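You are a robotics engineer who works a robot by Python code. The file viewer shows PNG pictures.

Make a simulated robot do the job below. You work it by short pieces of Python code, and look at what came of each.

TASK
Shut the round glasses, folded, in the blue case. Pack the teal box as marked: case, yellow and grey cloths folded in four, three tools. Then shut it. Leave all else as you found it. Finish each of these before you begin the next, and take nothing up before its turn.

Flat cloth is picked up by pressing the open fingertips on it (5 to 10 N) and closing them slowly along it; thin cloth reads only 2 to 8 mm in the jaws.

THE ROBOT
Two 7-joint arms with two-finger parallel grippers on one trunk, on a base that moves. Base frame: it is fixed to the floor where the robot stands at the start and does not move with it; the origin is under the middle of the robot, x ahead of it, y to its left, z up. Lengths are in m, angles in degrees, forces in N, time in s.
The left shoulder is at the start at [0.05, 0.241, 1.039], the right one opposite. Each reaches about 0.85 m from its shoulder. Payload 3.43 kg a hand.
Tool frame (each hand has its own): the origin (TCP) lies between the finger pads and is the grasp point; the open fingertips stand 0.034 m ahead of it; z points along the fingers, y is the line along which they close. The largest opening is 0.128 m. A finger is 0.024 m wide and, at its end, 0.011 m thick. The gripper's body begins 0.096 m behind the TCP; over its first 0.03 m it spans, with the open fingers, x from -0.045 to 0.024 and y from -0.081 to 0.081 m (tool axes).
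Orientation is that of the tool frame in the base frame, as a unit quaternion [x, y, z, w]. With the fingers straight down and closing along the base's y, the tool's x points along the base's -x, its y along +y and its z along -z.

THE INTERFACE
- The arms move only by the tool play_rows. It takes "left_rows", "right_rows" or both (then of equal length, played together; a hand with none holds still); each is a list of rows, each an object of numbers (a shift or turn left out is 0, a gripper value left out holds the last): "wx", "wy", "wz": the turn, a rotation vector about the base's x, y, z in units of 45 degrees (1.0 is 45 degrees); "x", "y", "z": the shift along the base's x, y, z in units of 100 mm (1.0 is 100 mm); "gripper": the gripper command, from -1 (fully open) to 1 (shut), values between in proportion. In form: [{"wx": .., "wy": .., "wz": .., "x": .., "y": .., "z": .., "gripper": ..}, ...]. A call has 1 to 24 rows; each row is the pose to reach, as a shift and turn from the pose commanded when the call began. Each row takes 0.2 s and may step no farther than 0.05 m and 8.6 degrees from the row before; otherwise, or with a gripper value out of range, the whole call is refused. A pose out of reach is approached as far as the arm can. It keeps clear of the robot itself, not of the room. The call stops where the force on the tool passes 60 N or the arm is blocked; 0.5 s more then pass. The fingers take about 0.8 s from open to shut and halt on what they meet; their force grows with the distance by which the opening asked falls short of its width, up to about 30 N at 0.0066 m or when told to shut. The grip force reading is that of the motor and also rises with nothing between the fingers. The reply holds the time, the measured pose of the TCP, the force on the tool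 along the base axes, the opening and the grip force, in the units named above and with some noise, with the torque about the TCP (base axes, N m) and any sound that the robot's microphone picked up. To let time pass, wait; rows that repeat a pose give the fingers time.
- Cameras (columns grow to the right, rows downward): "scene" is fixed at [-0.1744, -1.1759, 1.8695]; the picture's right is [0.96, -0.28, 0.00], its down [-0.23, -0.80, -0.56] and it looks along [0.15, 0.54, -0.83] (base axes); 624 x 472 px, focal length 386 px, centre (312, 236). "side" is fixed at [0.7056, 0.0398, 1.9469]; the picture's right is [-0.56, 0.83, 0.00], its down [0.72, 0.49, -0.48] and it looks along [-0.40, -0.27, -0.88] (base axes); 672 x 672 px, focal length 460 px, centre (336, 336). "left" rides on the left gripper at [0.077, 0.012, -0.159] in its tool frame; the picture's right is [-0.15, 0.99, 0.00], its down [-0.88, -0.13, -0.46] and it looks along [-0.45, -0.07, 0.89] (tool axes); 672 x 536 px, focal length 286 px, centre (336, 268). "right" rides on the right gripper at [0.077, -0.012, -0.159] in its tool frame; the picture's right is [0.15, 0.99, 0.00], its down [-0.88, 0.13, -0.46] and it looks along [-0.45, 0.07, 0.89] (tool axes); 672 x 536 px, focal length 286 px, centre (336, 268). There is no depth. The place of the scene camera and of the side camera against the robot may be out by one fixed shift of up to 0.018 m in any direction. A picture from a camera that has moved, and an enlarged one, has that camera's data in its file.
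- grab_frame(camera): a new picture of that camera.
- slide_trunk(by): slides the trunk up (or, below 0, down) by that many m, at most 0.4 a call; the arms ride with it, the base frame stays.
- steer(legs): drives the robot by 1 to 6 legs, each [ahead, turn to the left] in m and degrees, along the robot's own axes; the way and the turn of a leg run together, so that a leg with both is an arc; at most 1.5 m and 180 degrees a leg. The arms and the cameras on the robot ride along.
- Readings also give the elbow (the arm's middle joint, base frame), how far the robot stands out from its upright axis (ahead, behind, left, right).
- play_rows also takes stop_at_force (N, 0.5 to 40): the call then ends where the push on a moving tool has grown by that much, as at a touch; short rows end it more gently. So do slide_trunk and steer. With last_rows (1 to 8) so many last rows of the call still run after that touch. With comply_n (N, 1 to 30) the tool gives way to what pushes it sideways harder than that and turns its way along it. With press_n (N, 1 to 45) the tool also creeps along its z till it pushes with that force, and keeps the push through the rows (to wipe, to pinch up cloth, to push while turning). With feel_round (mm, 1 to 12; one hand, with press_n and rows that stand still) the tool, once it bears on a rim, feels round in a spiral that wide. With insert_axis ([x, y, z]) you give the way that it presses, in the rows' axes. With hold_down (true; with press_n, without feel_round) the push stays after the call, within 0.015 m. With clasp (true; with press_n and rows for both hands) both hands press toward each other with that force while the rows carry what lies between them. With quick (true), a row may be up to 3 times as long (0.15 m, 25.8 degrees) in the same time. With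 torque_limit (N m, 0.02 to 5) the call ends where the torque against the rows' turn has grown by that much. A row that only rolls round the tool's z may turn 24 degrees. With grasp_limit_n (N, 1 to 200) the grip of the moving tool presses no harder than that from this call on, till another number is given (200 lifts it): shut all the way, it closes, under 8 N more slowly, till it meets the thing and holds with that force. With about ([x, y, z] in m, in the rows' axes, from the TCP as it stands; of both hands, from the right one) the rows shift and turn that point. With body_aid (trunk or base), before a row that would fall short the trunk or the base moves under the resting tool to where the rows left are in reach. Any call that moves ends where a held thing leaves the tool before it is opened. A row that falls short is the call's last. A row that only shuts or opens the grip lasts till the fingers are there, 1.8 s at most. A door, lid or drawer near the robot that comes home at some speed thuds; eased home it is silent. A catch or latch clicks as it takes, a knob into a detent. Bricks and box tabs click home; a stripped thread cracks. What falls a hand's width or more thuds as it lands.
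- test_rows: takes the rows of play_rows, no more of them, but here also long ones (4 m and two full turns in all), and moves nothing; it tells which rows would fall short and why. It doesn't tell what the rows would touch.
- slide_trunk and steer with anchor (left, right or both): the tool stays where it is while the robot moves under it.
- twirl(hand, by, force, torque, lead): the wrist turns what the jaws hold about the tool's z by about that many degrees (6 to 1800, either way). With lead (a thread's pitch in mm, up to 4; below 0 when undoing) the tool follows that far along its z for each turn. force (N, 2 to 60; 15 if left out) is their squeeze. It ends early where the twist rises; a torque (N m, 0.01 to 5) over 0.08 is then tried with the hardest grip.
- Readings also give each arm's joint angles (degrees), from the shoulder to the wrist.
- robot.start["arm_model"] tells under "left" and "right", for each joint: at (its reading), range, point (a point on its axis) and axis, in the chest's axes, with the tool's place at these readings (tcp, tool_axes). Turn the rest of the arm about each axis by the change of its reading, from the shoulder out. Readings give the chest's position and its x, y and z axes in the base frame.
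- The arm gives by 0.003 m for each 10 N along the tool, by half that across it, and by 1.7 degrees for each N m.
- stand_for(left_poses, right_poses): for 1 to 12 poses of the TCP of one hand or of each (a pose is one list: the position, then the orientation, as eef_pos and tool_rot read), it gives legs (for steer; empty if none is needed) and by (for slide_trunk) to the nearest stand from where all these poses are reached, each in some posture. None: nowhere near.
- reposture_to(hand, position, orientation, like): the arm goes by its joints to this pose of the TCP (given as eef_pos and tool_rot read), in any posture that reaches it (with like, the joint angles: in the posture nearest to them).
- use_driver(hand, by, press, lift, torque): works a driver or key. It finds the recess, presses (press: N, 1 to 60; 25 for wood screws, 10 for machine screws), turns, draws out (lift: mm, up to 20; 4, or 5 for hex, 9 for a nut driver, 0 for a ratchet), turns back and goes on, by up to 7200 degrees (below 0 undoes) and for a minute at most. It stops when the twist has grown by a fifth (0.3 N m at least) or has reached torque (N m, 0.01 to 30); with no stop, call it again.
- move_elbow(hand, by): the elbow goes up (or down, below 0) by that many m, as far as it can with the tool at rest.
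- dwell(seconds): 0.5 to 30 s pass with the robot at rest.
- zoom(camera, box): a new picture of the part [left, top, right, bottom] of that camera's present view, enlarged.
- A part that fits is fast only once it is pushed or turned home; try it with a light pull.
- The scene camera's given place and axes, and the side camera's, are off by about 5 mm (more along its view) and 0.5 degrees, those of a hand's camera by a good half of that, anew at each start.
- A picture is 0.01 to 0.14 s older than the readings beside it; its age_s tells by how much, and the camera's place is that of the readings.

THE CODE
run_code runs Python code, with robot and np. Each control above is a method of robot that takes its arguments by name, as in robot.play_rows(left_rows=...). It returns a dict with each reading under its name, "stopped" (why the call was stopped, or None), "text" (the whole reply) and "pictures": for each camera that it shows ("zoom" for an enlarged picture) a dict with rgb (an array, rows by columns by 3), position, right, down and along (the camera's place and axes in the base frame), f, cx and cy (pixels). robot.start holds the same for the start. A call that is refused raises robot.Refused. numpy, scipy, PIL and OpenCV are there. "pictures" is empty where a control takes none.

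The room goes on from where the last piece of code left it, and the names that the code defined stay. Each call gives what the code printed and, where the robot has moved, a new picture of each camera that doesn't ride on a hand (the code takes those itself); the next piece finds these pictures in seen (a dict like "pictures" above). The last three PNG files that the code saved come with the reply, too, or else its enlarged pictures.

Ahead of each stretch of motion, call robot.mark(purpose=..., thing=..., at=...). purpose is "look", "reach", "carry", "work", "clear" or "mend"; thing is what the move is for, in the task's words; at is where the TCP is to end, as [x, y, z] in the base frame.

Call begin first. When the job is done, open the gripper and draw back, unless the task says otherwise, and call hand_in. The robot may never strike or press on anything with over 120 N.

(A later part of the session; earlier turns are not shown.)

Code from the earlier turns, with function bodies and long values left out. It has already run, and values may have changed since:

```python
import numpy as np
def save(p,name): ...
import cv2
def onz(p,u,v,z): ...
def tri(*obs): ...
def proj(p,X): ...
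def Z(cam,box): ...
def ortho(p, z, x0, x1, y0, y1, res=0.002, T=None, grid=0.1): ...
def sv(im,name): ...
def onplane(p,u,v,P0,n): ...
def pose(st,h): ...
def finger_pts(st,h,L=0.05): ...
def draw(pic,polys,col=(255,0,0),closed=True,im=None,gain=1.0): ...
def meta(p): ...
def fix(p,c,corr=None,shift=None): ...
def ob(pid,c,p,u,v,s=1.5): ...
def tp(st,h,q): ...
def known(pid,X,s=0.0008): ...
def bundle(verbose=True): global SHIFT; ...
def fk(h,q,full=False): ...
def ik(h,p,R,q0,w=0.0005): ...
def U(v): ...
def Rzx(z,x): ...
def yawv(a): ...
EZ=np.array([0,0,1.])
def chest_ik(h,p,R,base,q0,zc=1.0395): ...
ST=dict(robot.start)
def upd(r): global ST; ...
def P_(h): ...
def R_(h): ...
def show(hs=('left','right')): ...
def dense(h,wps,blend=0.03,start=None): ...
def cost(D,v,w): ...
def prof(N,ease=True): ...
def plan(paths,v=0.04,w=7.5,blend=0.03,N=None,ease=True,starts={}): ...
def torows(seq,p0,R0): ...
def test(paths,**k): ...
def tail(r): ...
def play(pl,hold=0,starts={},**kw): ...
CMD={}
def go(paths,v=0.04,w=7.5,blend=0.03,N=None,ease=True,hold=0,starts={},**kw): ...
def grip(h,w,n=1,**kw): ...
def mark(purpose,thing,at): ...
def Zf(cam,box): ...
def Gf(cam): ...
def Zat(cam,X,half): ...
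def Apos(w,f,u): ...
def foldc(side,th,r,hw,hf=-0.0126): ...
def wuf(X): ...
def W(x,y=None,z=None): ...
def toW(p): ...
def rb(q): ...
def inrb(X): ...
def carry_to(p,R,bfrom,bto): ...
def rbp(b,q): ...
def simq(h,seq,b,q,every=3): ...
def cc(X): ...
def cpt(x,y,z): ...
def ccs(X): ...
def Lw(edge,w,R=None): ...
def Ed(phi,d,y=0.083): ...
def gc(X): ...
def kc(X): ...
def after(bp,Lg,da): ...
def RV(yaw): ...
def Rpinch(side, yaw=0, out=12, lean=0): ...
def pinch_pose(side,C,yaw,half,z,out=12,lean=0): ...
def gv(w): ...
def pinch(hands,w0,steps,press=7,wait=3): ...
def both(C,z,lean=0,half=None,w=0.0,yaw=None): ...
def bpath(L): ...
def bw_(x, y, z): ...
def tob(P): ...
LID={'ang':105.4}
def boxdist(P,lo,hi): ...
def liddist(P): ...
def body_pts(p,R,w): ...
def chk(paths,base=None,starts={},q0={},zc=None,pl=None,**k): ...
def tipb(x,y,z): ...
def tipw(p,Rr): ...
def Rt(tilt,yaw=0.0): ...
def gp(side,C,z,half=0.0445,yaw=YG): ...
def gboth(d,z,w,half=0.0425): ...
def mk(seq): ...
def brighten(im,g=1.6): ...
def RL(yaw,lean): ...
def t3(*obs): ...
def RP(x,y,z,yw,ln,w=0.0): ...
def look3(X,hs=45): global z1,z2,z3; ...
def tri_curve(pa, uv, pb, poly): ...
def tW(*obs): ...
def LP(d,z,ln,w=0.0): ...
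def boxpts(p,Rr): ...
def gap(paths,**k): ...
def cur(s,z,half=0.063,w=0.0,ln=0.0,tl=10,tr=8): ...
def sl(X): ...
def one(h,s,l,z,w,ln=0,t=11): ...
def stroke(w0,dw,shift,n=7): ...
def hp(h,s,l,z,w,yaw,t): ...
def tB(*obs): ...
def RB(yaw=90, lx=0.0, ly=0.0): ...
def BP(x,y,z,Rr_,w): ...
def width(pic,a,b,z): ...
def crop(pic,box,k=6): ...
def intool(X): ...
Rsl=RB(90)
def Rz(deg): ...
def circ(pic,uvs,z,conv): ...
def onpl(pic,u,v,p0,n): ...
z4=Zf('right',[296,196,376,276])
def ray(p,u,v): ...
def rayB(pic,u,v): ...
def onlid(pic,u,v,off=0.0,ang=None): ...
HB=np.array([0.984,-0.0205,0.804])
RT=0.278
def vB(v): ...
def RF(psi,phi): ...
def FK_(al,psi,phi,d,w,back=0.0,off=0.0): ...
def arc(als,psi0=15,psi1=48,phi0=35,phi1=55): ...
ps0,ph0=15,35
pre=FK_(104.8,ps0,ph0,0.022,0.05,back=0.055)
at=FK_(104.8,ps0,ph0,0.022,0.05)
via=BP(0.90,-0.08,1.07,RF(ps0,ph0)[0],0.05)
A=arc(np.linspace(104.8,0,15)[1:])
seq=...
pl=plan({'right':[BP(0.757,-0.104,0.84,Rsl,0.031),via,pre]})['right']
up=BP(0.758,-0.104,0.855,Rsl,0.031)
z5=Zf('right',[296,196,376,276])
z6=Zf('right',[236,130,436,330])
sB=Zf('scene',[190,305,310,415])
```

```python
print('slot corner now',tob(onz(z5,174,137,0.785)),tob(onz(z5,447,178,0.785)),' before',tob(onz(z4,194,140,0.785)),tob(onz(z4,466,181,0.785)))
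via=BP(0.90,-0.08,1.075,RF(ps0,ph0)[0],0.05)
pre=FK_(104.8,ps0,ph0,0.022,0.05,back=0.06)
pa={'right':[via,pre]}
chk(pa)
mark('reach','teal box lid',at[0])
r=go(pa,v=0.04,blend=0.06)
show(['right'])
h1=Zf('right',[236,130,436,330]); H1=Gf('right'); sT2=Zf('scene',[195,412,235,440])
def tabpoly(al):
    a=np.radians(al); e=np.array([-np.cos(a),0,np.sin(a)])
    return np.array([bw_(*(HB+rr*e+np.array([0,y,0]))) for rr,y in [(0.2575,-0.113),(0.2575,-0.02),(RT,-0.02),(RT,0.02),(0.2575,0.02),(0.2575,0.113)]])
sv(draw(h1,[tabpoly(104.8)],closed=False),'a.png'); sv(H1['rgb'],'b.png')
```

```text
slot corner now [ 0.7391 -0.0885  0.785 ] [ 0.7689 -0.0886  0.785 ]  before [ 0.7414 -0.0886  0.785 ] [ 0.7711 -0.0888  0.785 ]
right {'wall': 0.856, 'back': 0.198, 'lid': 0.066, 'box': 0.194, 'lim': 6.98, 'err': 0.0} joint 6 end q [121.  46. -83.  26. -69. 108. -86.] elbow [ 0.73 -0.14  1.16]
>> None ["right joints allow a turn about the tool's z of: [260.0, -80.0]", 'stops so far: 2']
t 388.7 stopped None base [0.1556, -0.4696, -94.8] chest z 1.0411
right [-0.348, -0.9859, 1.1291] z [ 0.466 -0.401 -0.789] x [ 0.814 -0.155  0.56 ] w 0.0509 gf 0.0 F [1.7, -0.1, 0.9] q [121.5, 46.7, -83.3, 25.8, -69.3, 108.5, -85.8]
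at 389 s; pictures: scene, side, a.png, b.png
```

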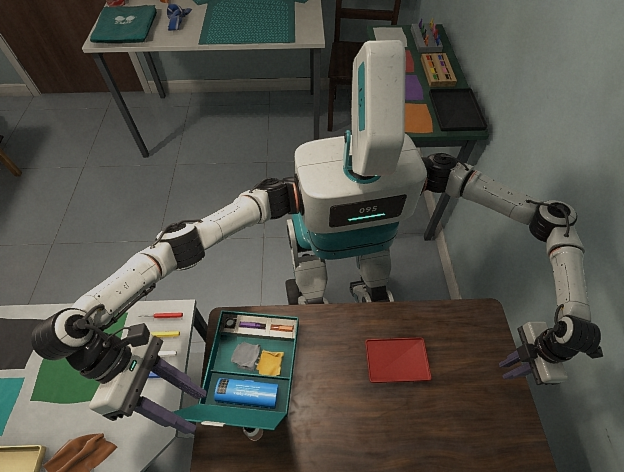

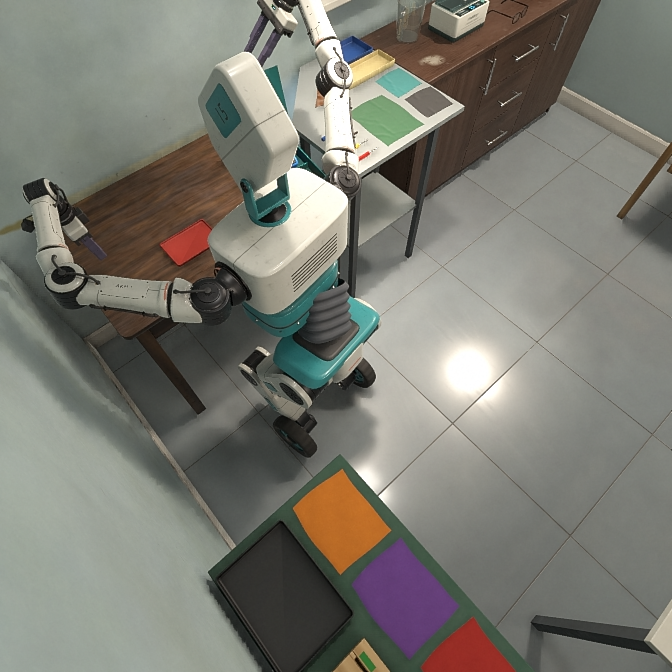

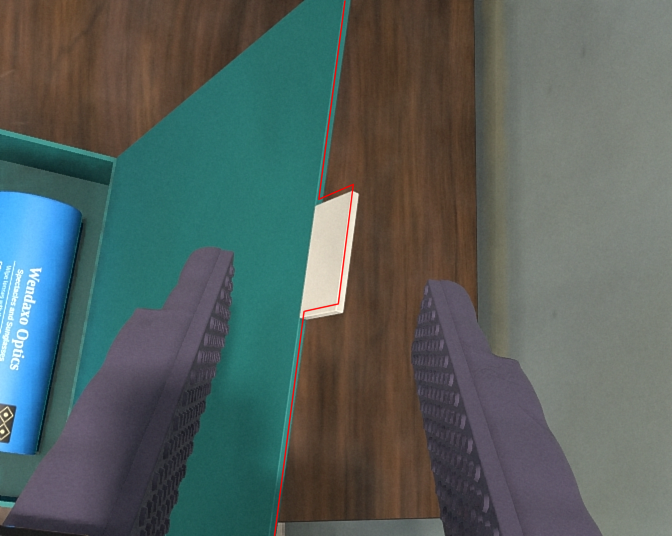

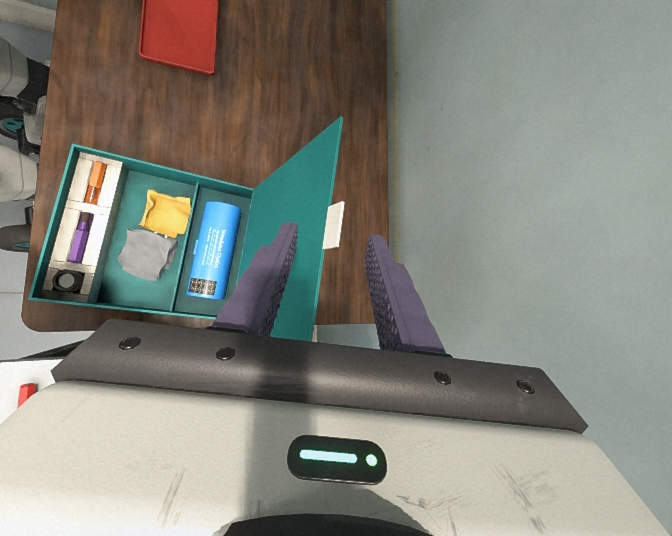

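```python
h2=Zf('right',[310,190,360,260]); h3=Zf('right',[20,135,260,325])
sv(np.hstack([cv2.resize(h2['rgb'],None,fx=1,fy=1),cv2.resize(sT2['rgb'],(int(624*h2['rgb'].shape[0]/472),h2['rgb'].shape[0]))]),'a.png'); print(h2['rgb'].shape)
sv(h3['rgb'],'b.png')
print('hinge +Y end', tob(onz(h1,117,158,0.804)))
print('front corners', tob(onz(H1,73,145,0.804)), tob(onz(H1,28,300,0.804)))
```

```text
(536, 672, 3)
hinge +Y end [0.9836 0.0911 0.804 ]
front corners [0.73   0.0905 0.804 ] [ 0.7279 -0.1325  0.804 ]
at 389 s; pictures: a.png, b.png
```

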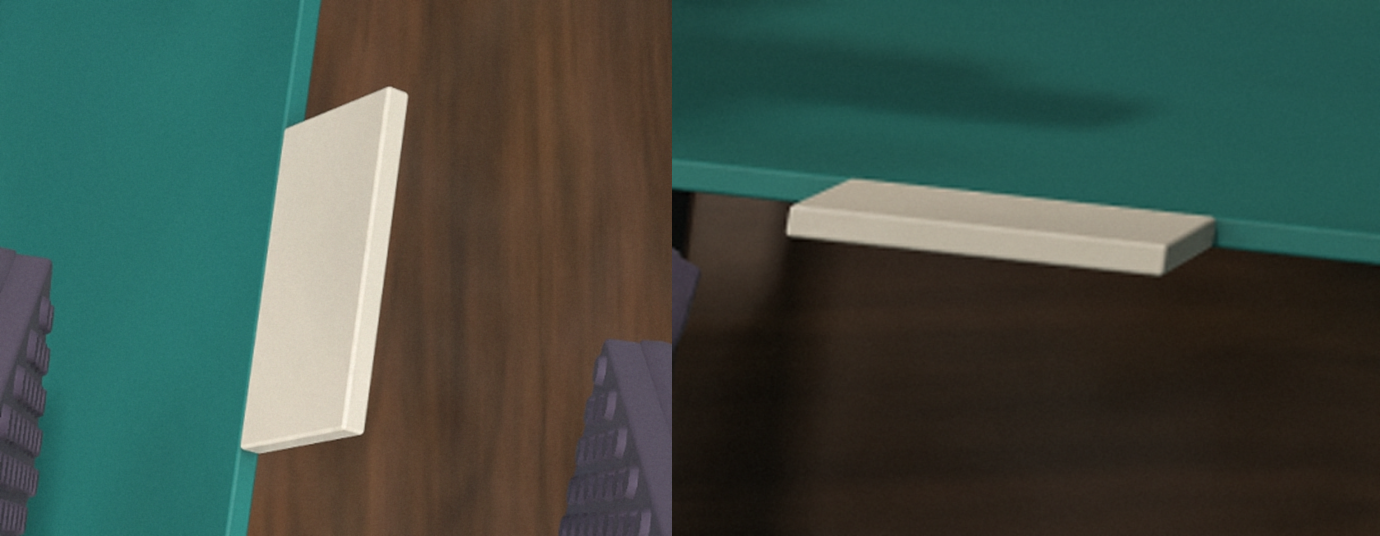

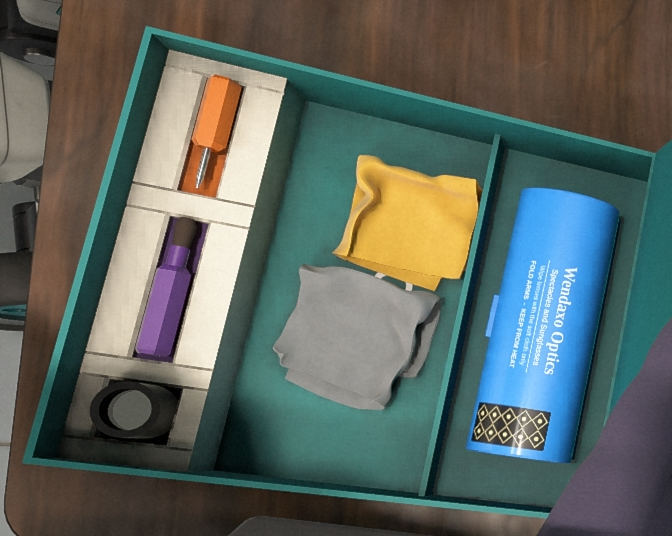

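```python
k=536/472
c1=tB((h2,389,87),(sT2,(1166-672)/k,243/k)); c2=tB((h2,344,429),(sT2,(792-672)/k,207/k)); c3=tB((h2,286,130),(sT2,(1214-672)/k,217/k))
print(c1,c2,c3)
m=(c1[0]+c2[0])/2; d_=m-np.array([0.9825,m[1],0.804]); print(m,np.linalg.norm(d_),np.degrees(np.arctan2(d_[2],-d_[0])))
```

```text
(array([ 1.0541, -0.0033,  1.0743]), array([0.0003, 0.0003])) (array([ 1.054, -0.043,  1.074]), array([0.0003, 0.0003])) (array([ 1.0486, -0.0033,  1.0536]), array([0.0003, 0.0003]))
[ 1.0541 -0.0231  1.0741] 0.27946453263339155 104.83434942893575
at 389 s; pictures: none, as the robot has not moved
```

```python
HB=np.array([0.9828,-0.0225,0.804]); RT=0.279
at=FK_(104.8,ps0,ph0,0.022,0.029)
mark('reach','teal box lid',at[0])
r=go({'right':[at]},v=0.022)
print(ST['right_force'],ST['right_width'])
h4=Zf('right',[286,170,386,290])
F=np.linalg.norm(ST['right_force'])
if F<5 and not r['stopped']:
    A=arc(np.linspace(104.8,70,8)[1:])
    mark('work','teal box lid',arc([0])[0][0])
    r=go({'right':A},v=0.028,blend=0.01)
show(['right'])
h5=Zf('right',[286,170,386,290]); sB=Zf('scene',[130,290,330,442])
sv(np.hstack([h4['rgb'],h5['rgb']]),'a.png'); sv(sB['rgb'],'b.png')
```

```text
>> None ["right joints allow a turn about the tool's z of: [250.0, -90.0]", 'stops so far: 2']
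[1.6, -0.5, 2.2] 0.0288
>> None ["right joints allow a turn about the tool's z of: [230.0, -100.0]", 'stops so far: 2']
t 391.6 stopped None base [0.1556, -0.4697, -94.8] chest z 1.0411
right [-0.2651, -0.8566, 1.0754] z [ 0.5   -0.545 -0.673] x [0.803 0.001 0.596] w 0.0259 gf 0.1 F [1.7, -0.4, 1.9] q [111.3, 90.7, -73.7, 100.8, -57.2, 85.1, -63.4]
at 392 s; pictures: scene, side, a.png, b.png
```

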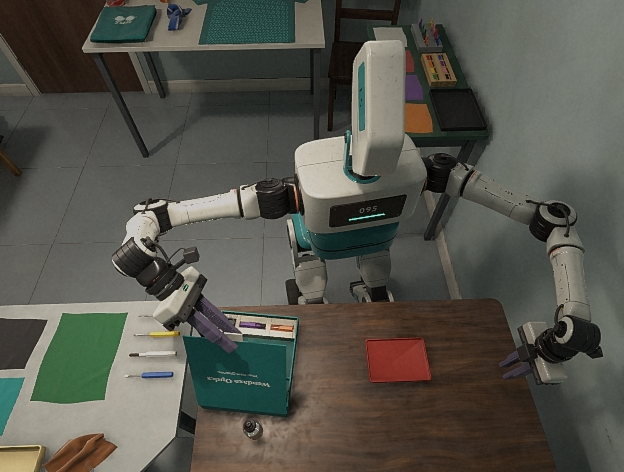

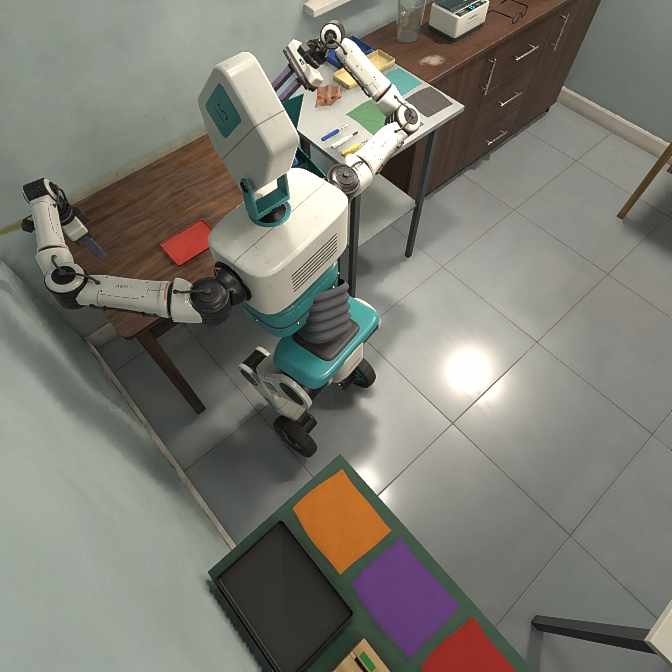

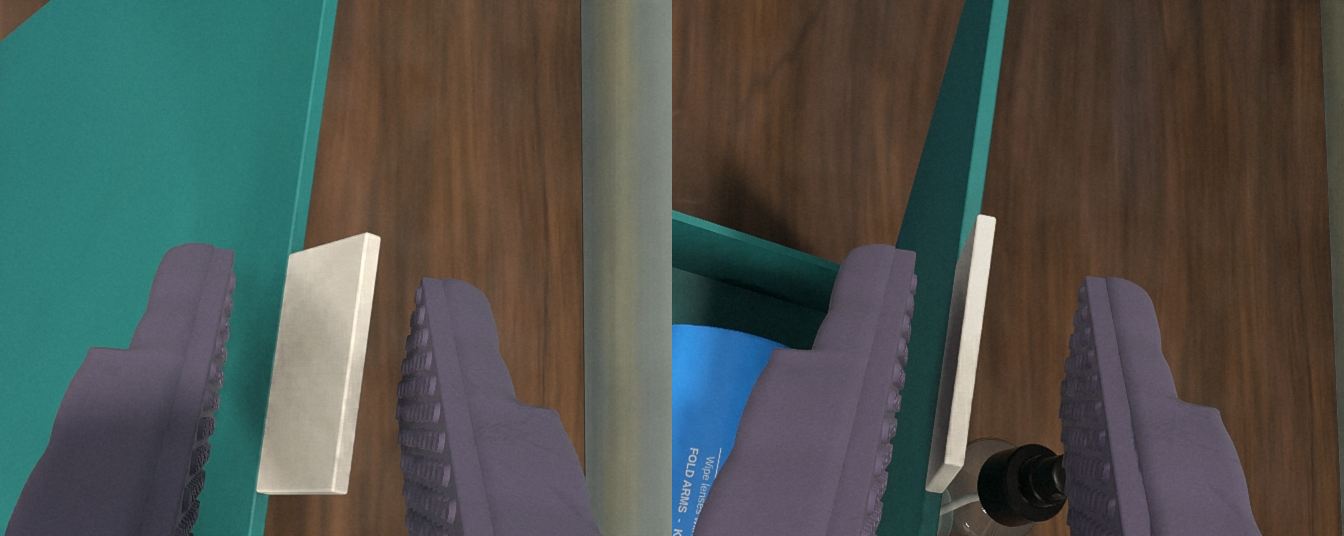

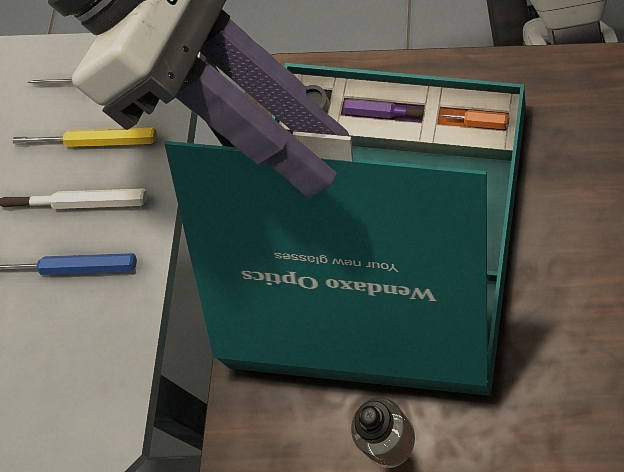

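```python
h5b=Zf('right',[286,170,386,290])
A=arc(np.linspace(70,4,14)[1:])
chk({'right':A},blend=0.01,v=0.028)
t=test({'right':A},blend=0.01,v=0.028)
if 'every row is in reach' in t['text']:
    mark('work','teal box lid',arc([0])[0][0])
    r=go({'right':A},v=0.026,blend=0.01)
    print(r['text'][-400:])
show(['right'])
h6=Zf('right',[286,170,386,290]); sB=Zf('scene',[130,270,330,442])
sv(np.hstack([h5b['rgb'],h6['rgb']]),'a.png'); sv(sB['rgb'],'b.png'); sv(Gf('right')['rgb'],'c.png')
```

```text
right {'wall': 0.87, 'back': 0.375, 'lid': 0.158, 'box': 0.064, 'lim': 1.0, 'err': 0.0} joint 2 end q [  98.  146. -116.  133.  -41.   54. -140.] elbow [ 0.3  -0.19  1.  ]
test 12 rows: every row is in reach
>> None ["right joints allow a turn about the tool's z of: [360.0, -30.0]", 'stops so far: 2']
116.0, 132.3, -41.9, 56.2, -138.9]
right_elbow: [-0.251, -0.242, 0.992]
right joints allow a turn about the tool's z of: [360.0, -30.0]
trunk travel left (down, up): [-0.211, 0.19]
robot x, y, heading: [0.1556, -0.4697, -94.8]
stands out: [0.64, 0.28, 0.49, 0.56]
chest position: [0.1576, -0.4716, 1.0404]
chest axes: [[-0.0814, -0.9967, 0.0], [0.9967, -0.0814, 0.0], [0.0, 0.0, 1.0]]
stops so far: 2
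t 394.8 stopped None base [0.1556, -0.4697, -94.8] chest z 1.0404
right [-0.2047, -0.6819, 0.8386] z [ 0.608 -0.684 -0.402] x [0.756 0.345 0.556] w 0.0259 gf 0.5 F [1.3, 1.0, 2.4] q [99.0, 146.9, -116.0, 132.3, -41.9, 56.2, -138.9]
at 395 s; pictures: scene, side, a.png, b.png, c.png
```

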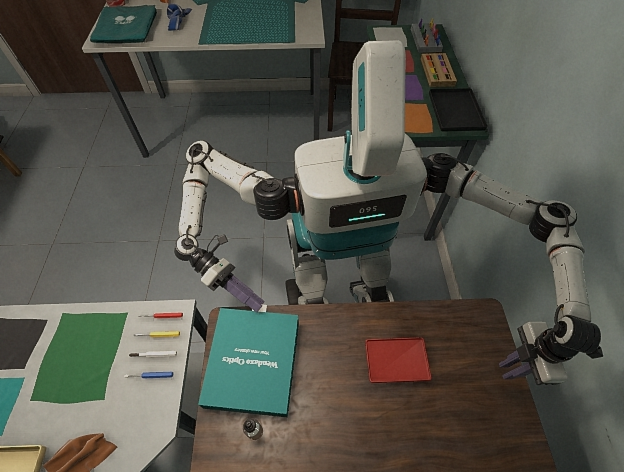

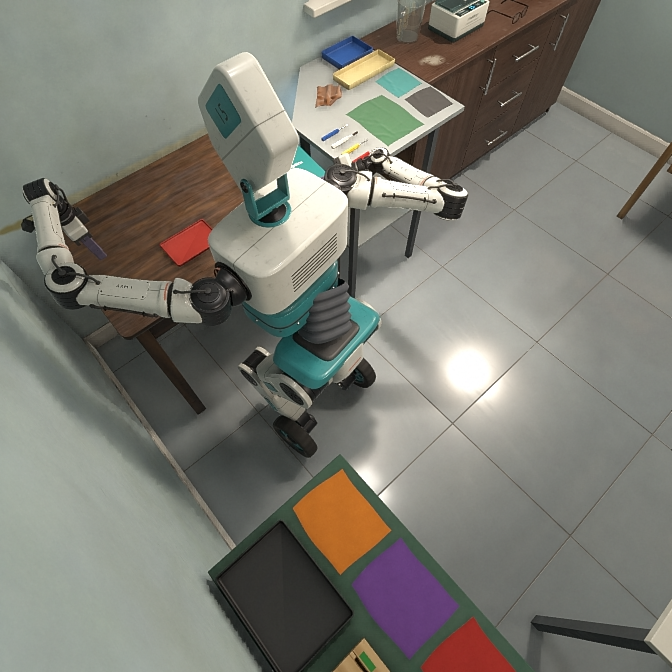

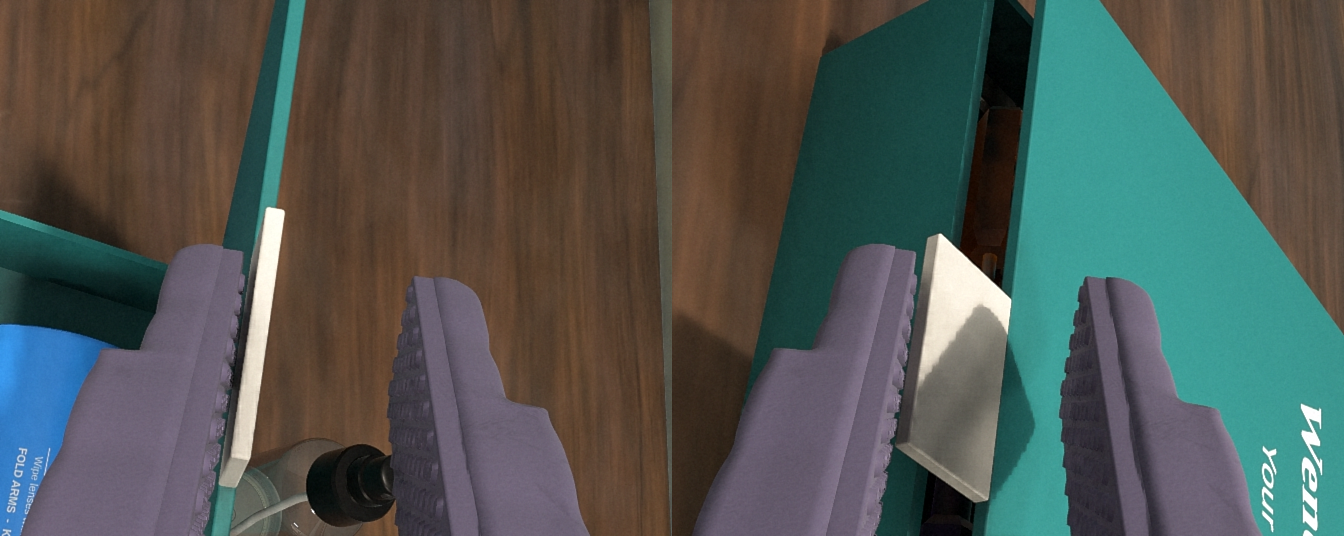

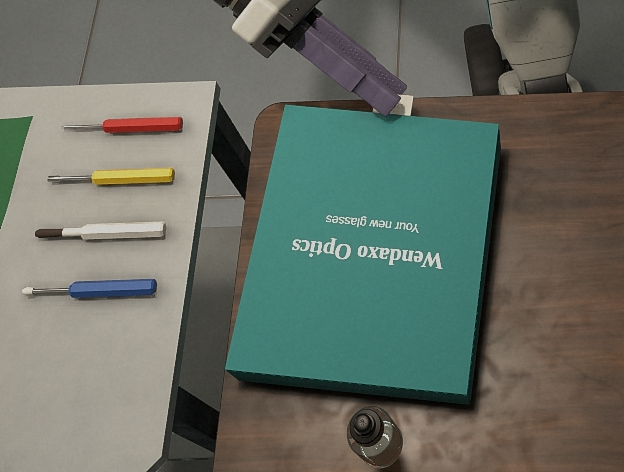

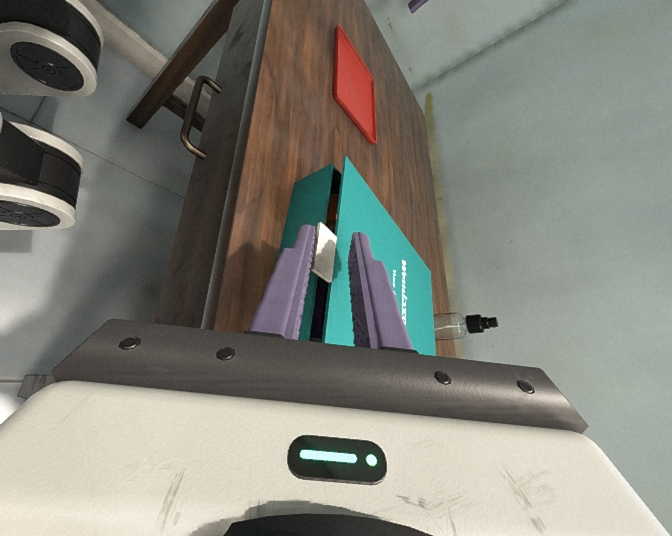

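```python
p0,R0,w0=arc([0])[0]
path=[(p0,R0,w0),(p0-0.013*EZ,R0,w0)]
t=test({'right':path},v=0.005,ease=False,blend=0.004)
mark('work','teal box lid',path[-1][0])
r=go({'right':path},v=0.005,ease=False,blend=0.004,stop_at_force=7)
print([l for l in r['text'].split('\n') if 'sound' in l or 'click' in l or 'thud' in l or 'hear' in l])
show(['right']); print('tip',tob(tp(ST,'right',[0,0,0.034])))
h7=Zf('right',[266,140,406,310]); sv(h7['rgb'],'a.png')
```

```text
test 7 rows: every row is in reach
>> stopped in row 7 (right hand): the force on the tool changed by as much as was asked; the commanded pose now lies on the row's line, as far along as the tool got ["right joints allow a turn about the tool's z of: [360.0, -20.0]", 'stops so far: 2', "stopped in row 7 (right hand): the force on the tool changed by as much as was asked; the commanded pose now lies on the row's line, as far along as the tool got"]
[]
t 396.9 stopped stopped in row 7 (right hand): the force on the tool changed by as much as was asked; the commanded pose now lies on the row's line, as far along as the tool got base [0.1556, -0.4697, -94.8] chest z 1.0398
right [-0.2047, -0.6816, 0.8148] z [ 0.609 -0.698 -0.377] x [0.755 0.363 0.546] w 0.0262 gf 0.9 F [3.4, -1.1, 4.1] q [95.6, 144.2, -121.8, 129.8, -36.8, 51.6, -150.3]
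tip [ 0.7137 -0.0148  0.802 ]
at 397 s; pictures: scene, side, a.png
```

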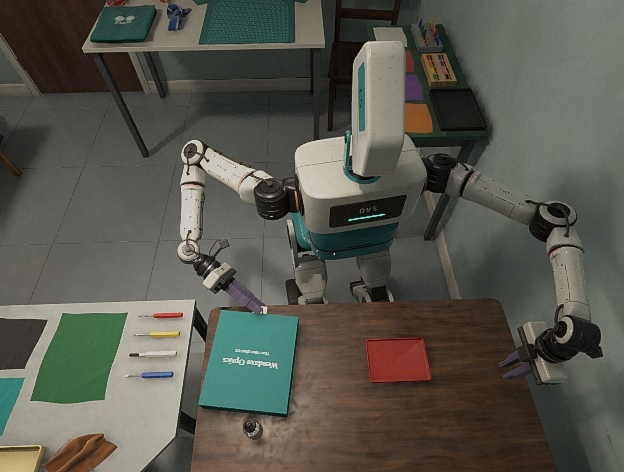

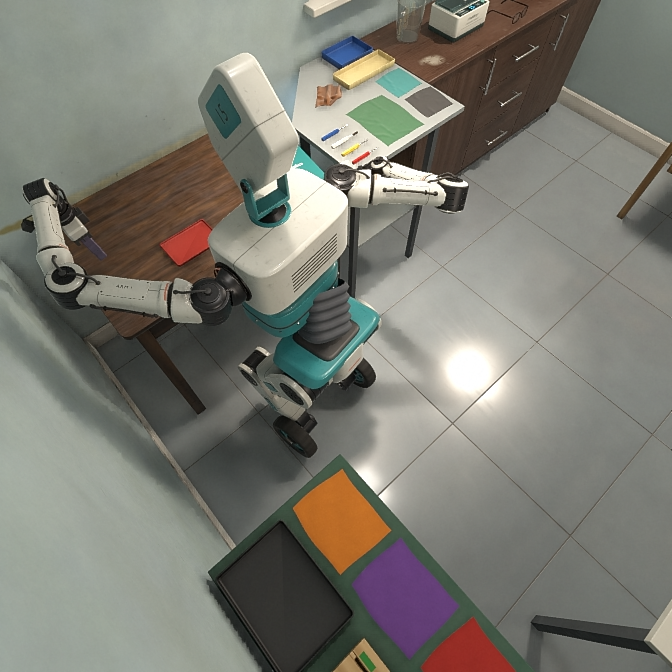

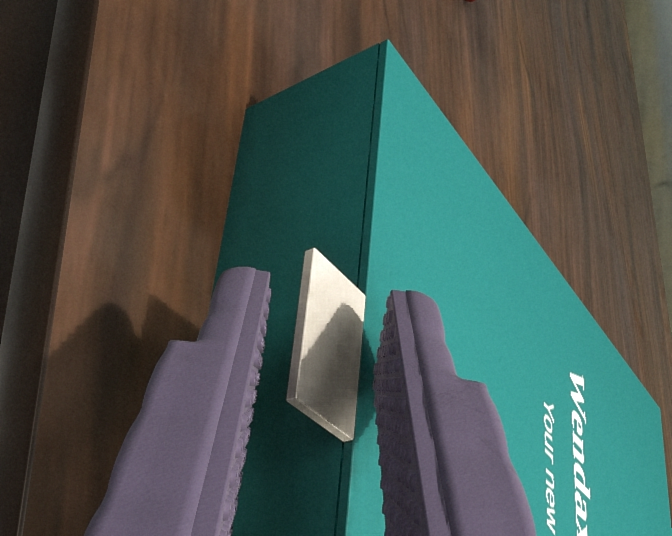

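```python
print(r['text'])
h8=Zf('right',[315,140,375,200]); sv(brighten(h8['rgb'],0.7),'a.png')
CMD['right']=(P_('right'),R0)
zf=R0.apply([0,0,1])
b1=P_('right')-0.035*zf+0.002*EZ
Rend=RF(25,45)[0]
end=BP(0.70,-0.13,0.90,Rend,0.08)
pa={'right':[(b1,R0,0.034),end]}
LID['ang']=0
chk(pa,blend=0.02); test(pa,blend=0.02)
for p,R,w in plan(pa,blend=0.02,v=0.02)['right']:
    F=np.array([p+R.apply([x,s*(w/2+t),zz]) for x in(-0.012,0.012) for s in(-1,1) for t in(0,0.011) for zz in (0.034,0.02)])
    Q=tob(F); print(tob(p+R.apply([0,0,0.034])).round(3), 'tab',boxdist(Q,np.array([0.7035,-0.043,0.804]),np.array([0.73,-0.003,0.808])).min().round(4),'box',boxdist(Q,np.array([0.725,-0.134,0.75]),np.array([0.984,0.092,0.807])).min().round(4),round(w,3))
```

```text
t: 396.9
left_eef_pos: [0.387, -1.0596, 0.874]
left_tool_rot: [0.991, -0.121, -0.06, -0.006]
left_force: [-0.3, -0.4, -0.7]
left_ft_torque: [0.1, -0.11, -0.06]
left_width: 0.0179
left_grip_force: 0.1
left_joint angles: [100.9, 39.8, -96.3, 67.4, -76.0, 91.7, 108.5]
left_elbow: [0.556, -0.802, 1.085]
right_eef_pos: [-0.2047, -0.6816, 0.8148]
right_tool_rot: [0.829, 0.036, 0.348, 0.436]
right_force: [3.4, -1.1, 4.1]
right_ft_torque: [-0.05, 0.48, -0.34]
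right_width: 0.0262
right_grip_force: 0.9
right_joint angles: [95.6, 144.2, -121.8, 129.8, -36.8, 51.6, -150.3]
right_elbow: [-0.262, -0.248, 1.006]
right joints allow a turn about the tool's z of: [360.0, -20.0]
trunk travel left (down, up): [-0.212, 0.189]
robot x, y, heading: [0.1556, -0.4697, -94.8]
stands out: [0.64, 0.28, 0.49, 0.55]
chest position: [0.1577, -0.4716, 1.0398]
chest axes: [[-0.0813, -0.9967, 0.0001], [0.9967, -0.0813, -0.0001], [0.0001, 0.0001, 1.0]]
stops so far: 2
stopped in row 7 (right hand): the force on the tool changed by as much as was asked; the commanded pose now lies on the row's line, as far along as the tool got
right {'wall': 0.871, 'back': 0.558, 'lid': 0.032, 'box': 0.067, 'lim': 1.0, 'err': 0.0} joint 2 end q [  70.  143.  -81.  118.  -26.   73. -123.] elbow [ 0.32 -0.2   1.12]
test 6 rows: every row is in reach
[ 0.709 -0.024  0.807] tab 0.0031 box 0.0041 0.029
[ 0.701 -0.04   0.816] tab 0.01 box 0.0159 0.034
[ 0.699 -0.056  0.829] tab 0.0231 box 0.0295 0.04
[ 0.699 -0.07   0.842] tab 0.0396 box 0.0395 0.048
[ 0.7   -0.084  0.856] tab 0.0582 box 0.0486 0.056
[ 0.7   -0.098  0.87 ] tab 0.0776 box 0.0599 0.063
[ 0.7   -0.113  0.883] tab 0.0976 box 0.0726 0.071
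[ 0.7   -0.124  0.894] tab 0.114 box 0.0837 0.077
[ 0.7  -0.13  0.9 ] tab 0.1221 box 0.0896 0.08
at 397 s; pictures: scene, side, a.png
```

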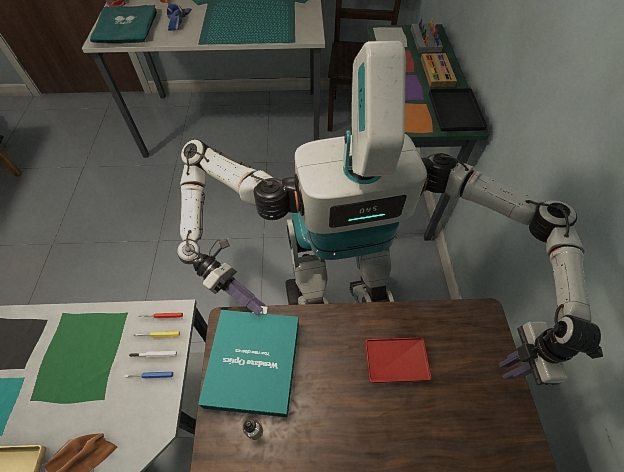

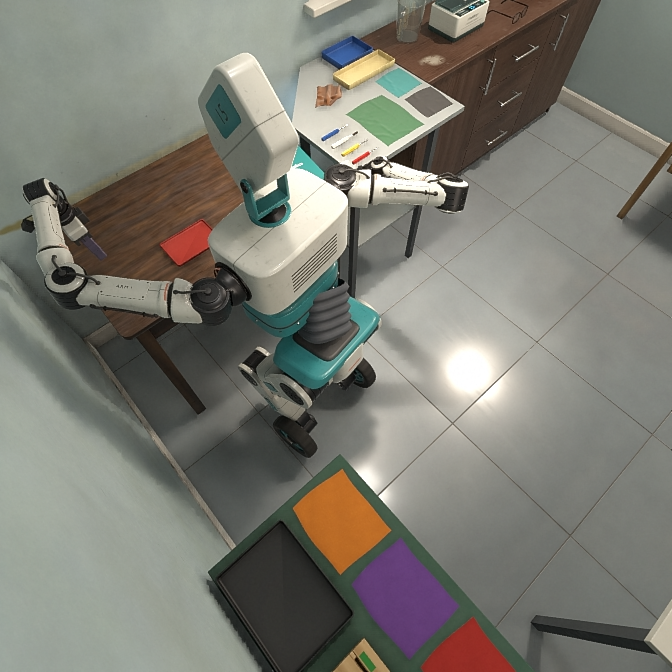

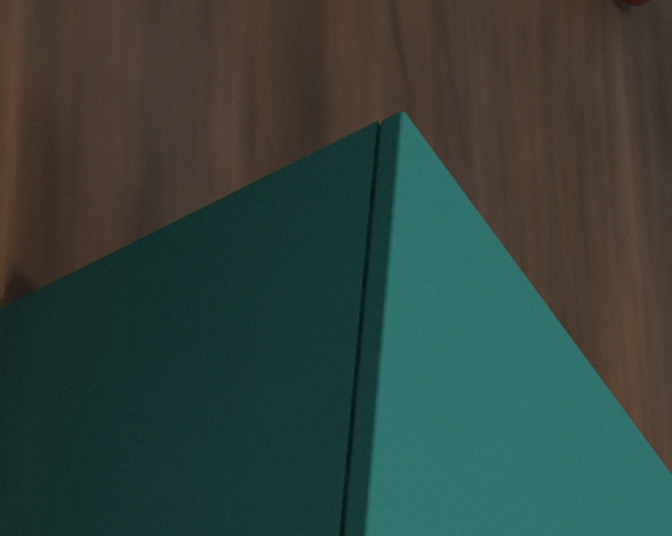

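```python
b1=P_('right')-0.04*zf+0.001*EZ
end=BP(0.695,-0.135,0.90,Rend,0.10)
pl=plan({'right':[(b1,R0,0.034),end]},blend=0.015,v=0.025)
n=len(pl['right']); pL,RL_=pose(ST,'left')
pl['left']=[(pL,RL_,0.018+(0.10-0.018)*(i+1)/n) for i in range(n)]
mark('clear','teal box lid',end[0])
r=play(pl)
show(['right','left'])
hE=Gf('right'); sB=Zf('scene',[170,285,470,460]); hz=Zf('right',[270,60,560,330])
sv(hE['rgb'],'a.png'); sv(sB['rgb'],'b.png'); sv(hz['rgb'],'c.png')
```

```text
>> None ["left joints allow a turn about the tool's z of: [280.0, -60.0]", "right joints allow a turn about the tool's z of: [310.0, -90.0]", 'stops so far: 2']
t 398.9 stopped None base [0.1556, -0.4697, -94.8] chest z 1.0395
right [-0.3077, -0.6268, 0.9219] z [ 0.556 -0.525 -0.644] x [0.766 0.021 0.643] w 0.0998 gf 0.1 F [2.4, -0.2, 2.1] q [70.3, 144.1, -81.8, 116.8, -26.4, 74.7, -123.4]
left [0.3869, -1.0595, 0.8743] z [-0.117  0.026 -0.993] x [ 0.964 -0.239 -0.12 ] w 0.1002 gf 0.1 F [-0.8, -0.5, -1.0] q [101.0, 39.8, -96.2, 67.4, -76.0, 91.7, 108.5]
at 399 s; pictures: scene, side, a.png, b.png, c.png
```

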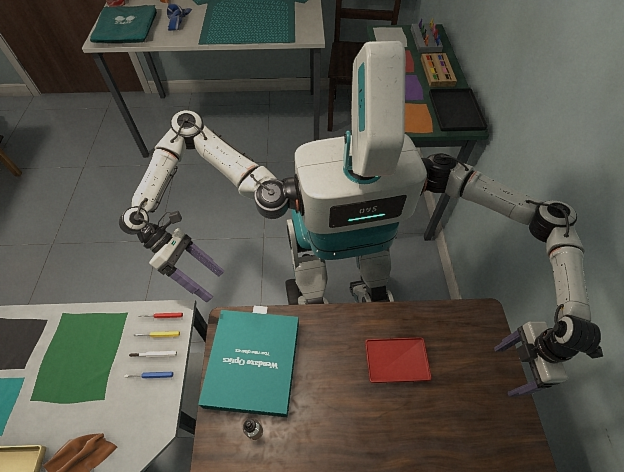

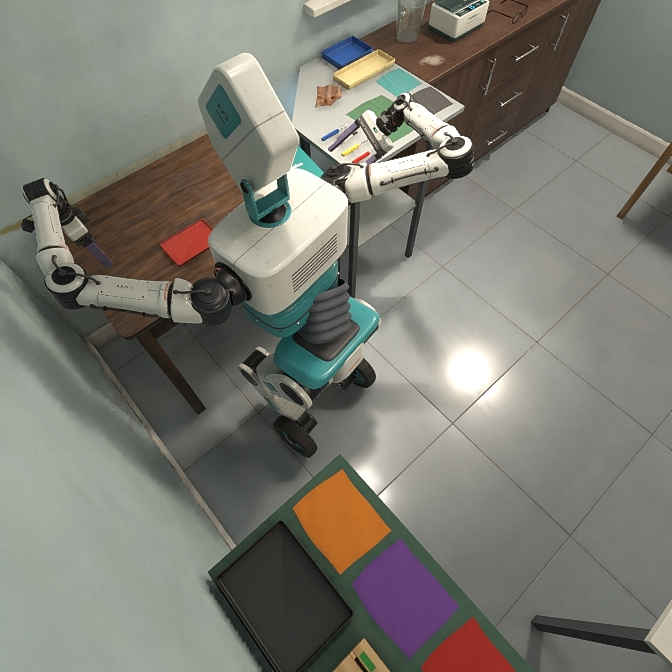

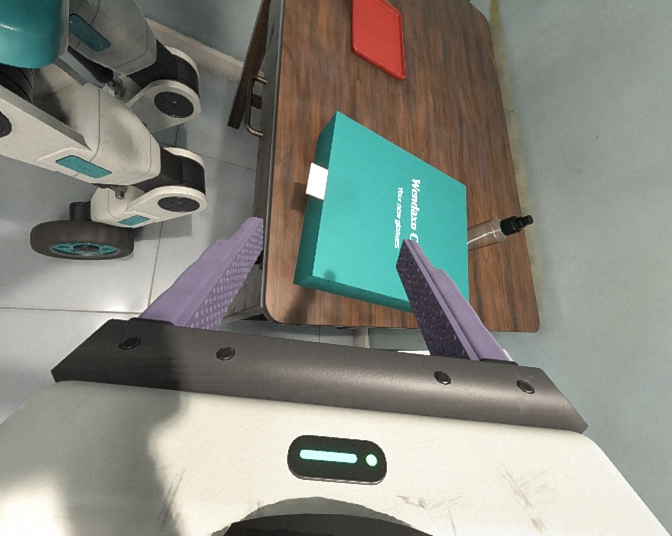

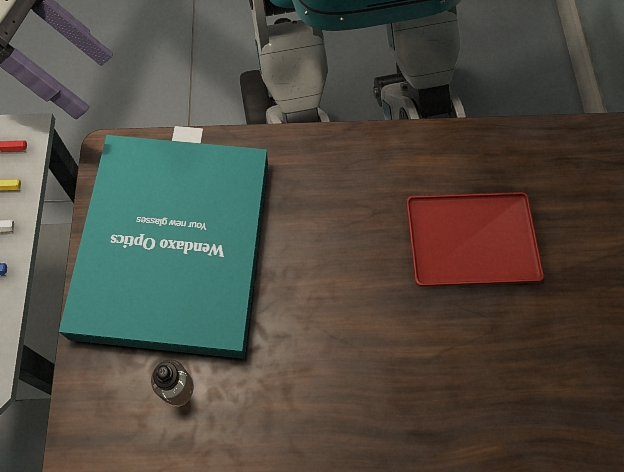

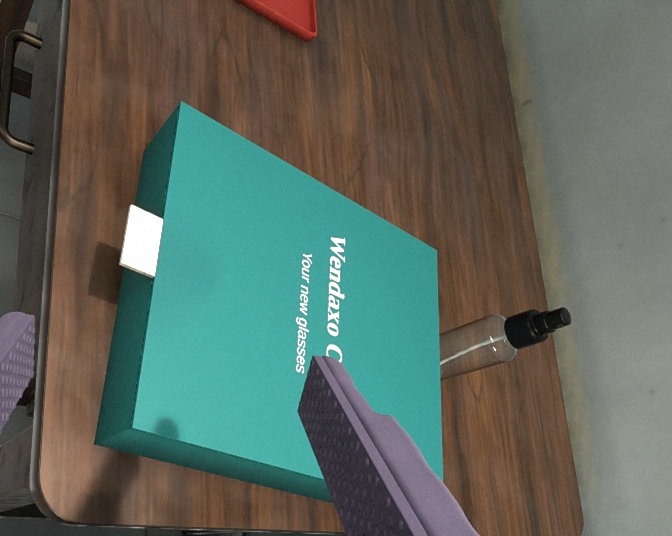

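```python
P0=robot.start['pictures']
for cam,nm in (('scene','a.png'),('side','b.png')):
    a=np.asarray(P0[cam]['rgb']); b=np.asarray(Gf(cam)['rgb'])
    sv(cv2.resize(np.hstack([a,b]),None,fx=1.4,fy=1.4,interpolation=cv2.INTER_CUBIC),nm)
```

```text
at 399 s; pictures: a.png, b.png
```

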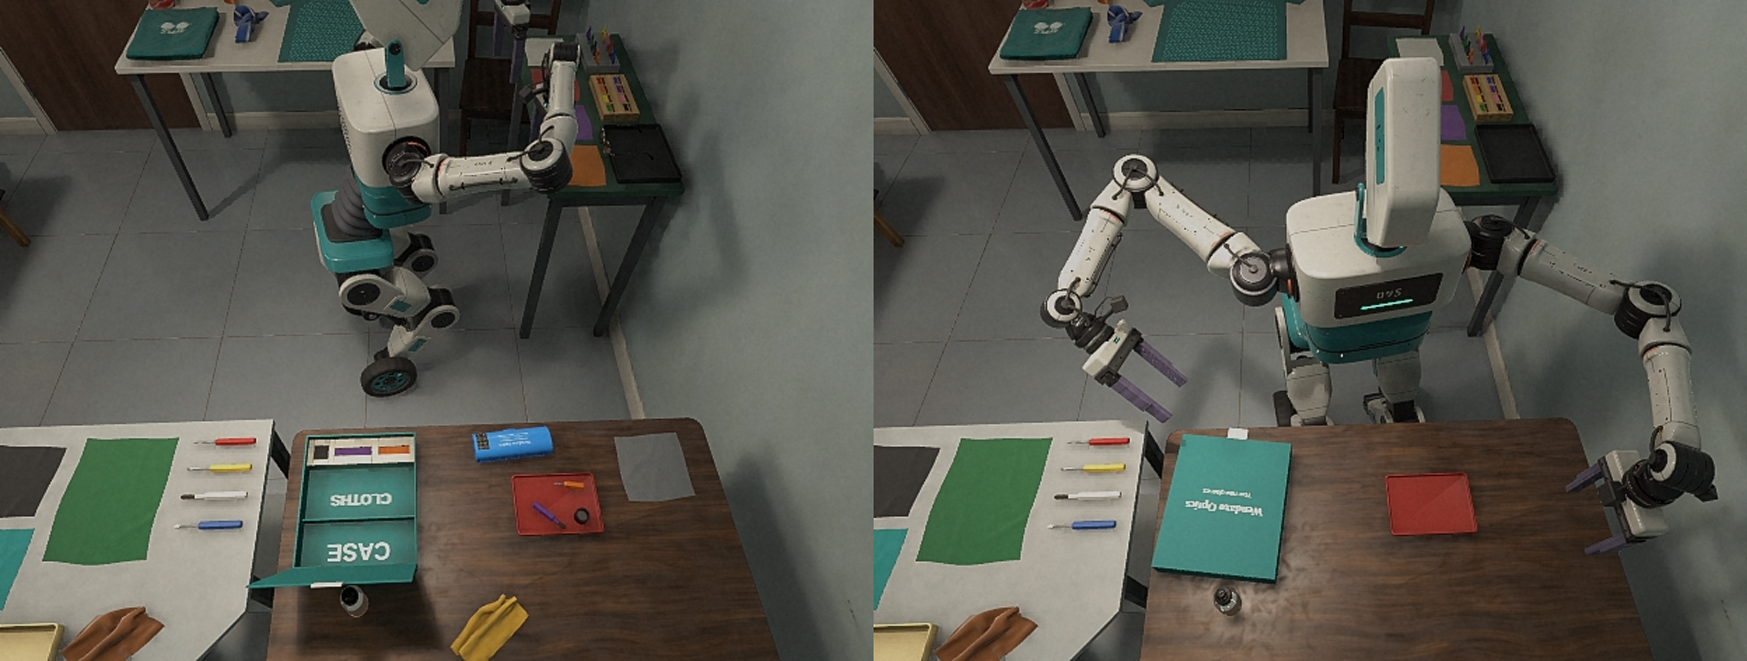

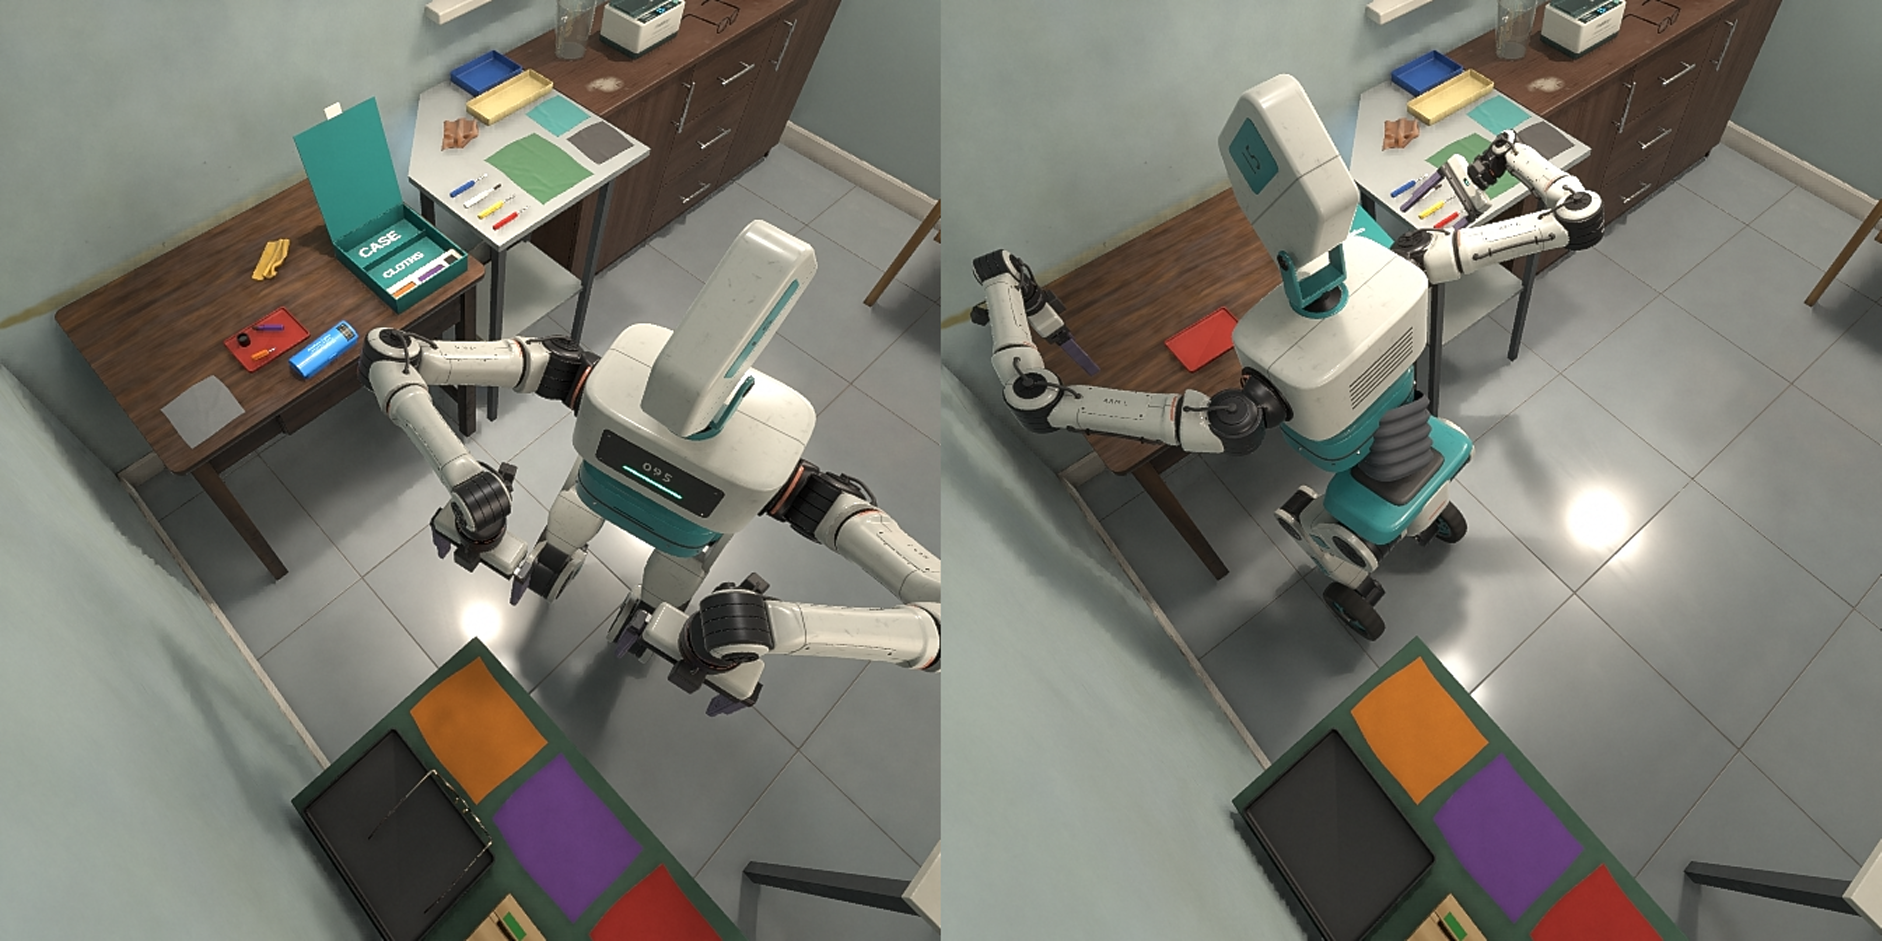

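Request:
hand_in()

```text
Handed in.
```

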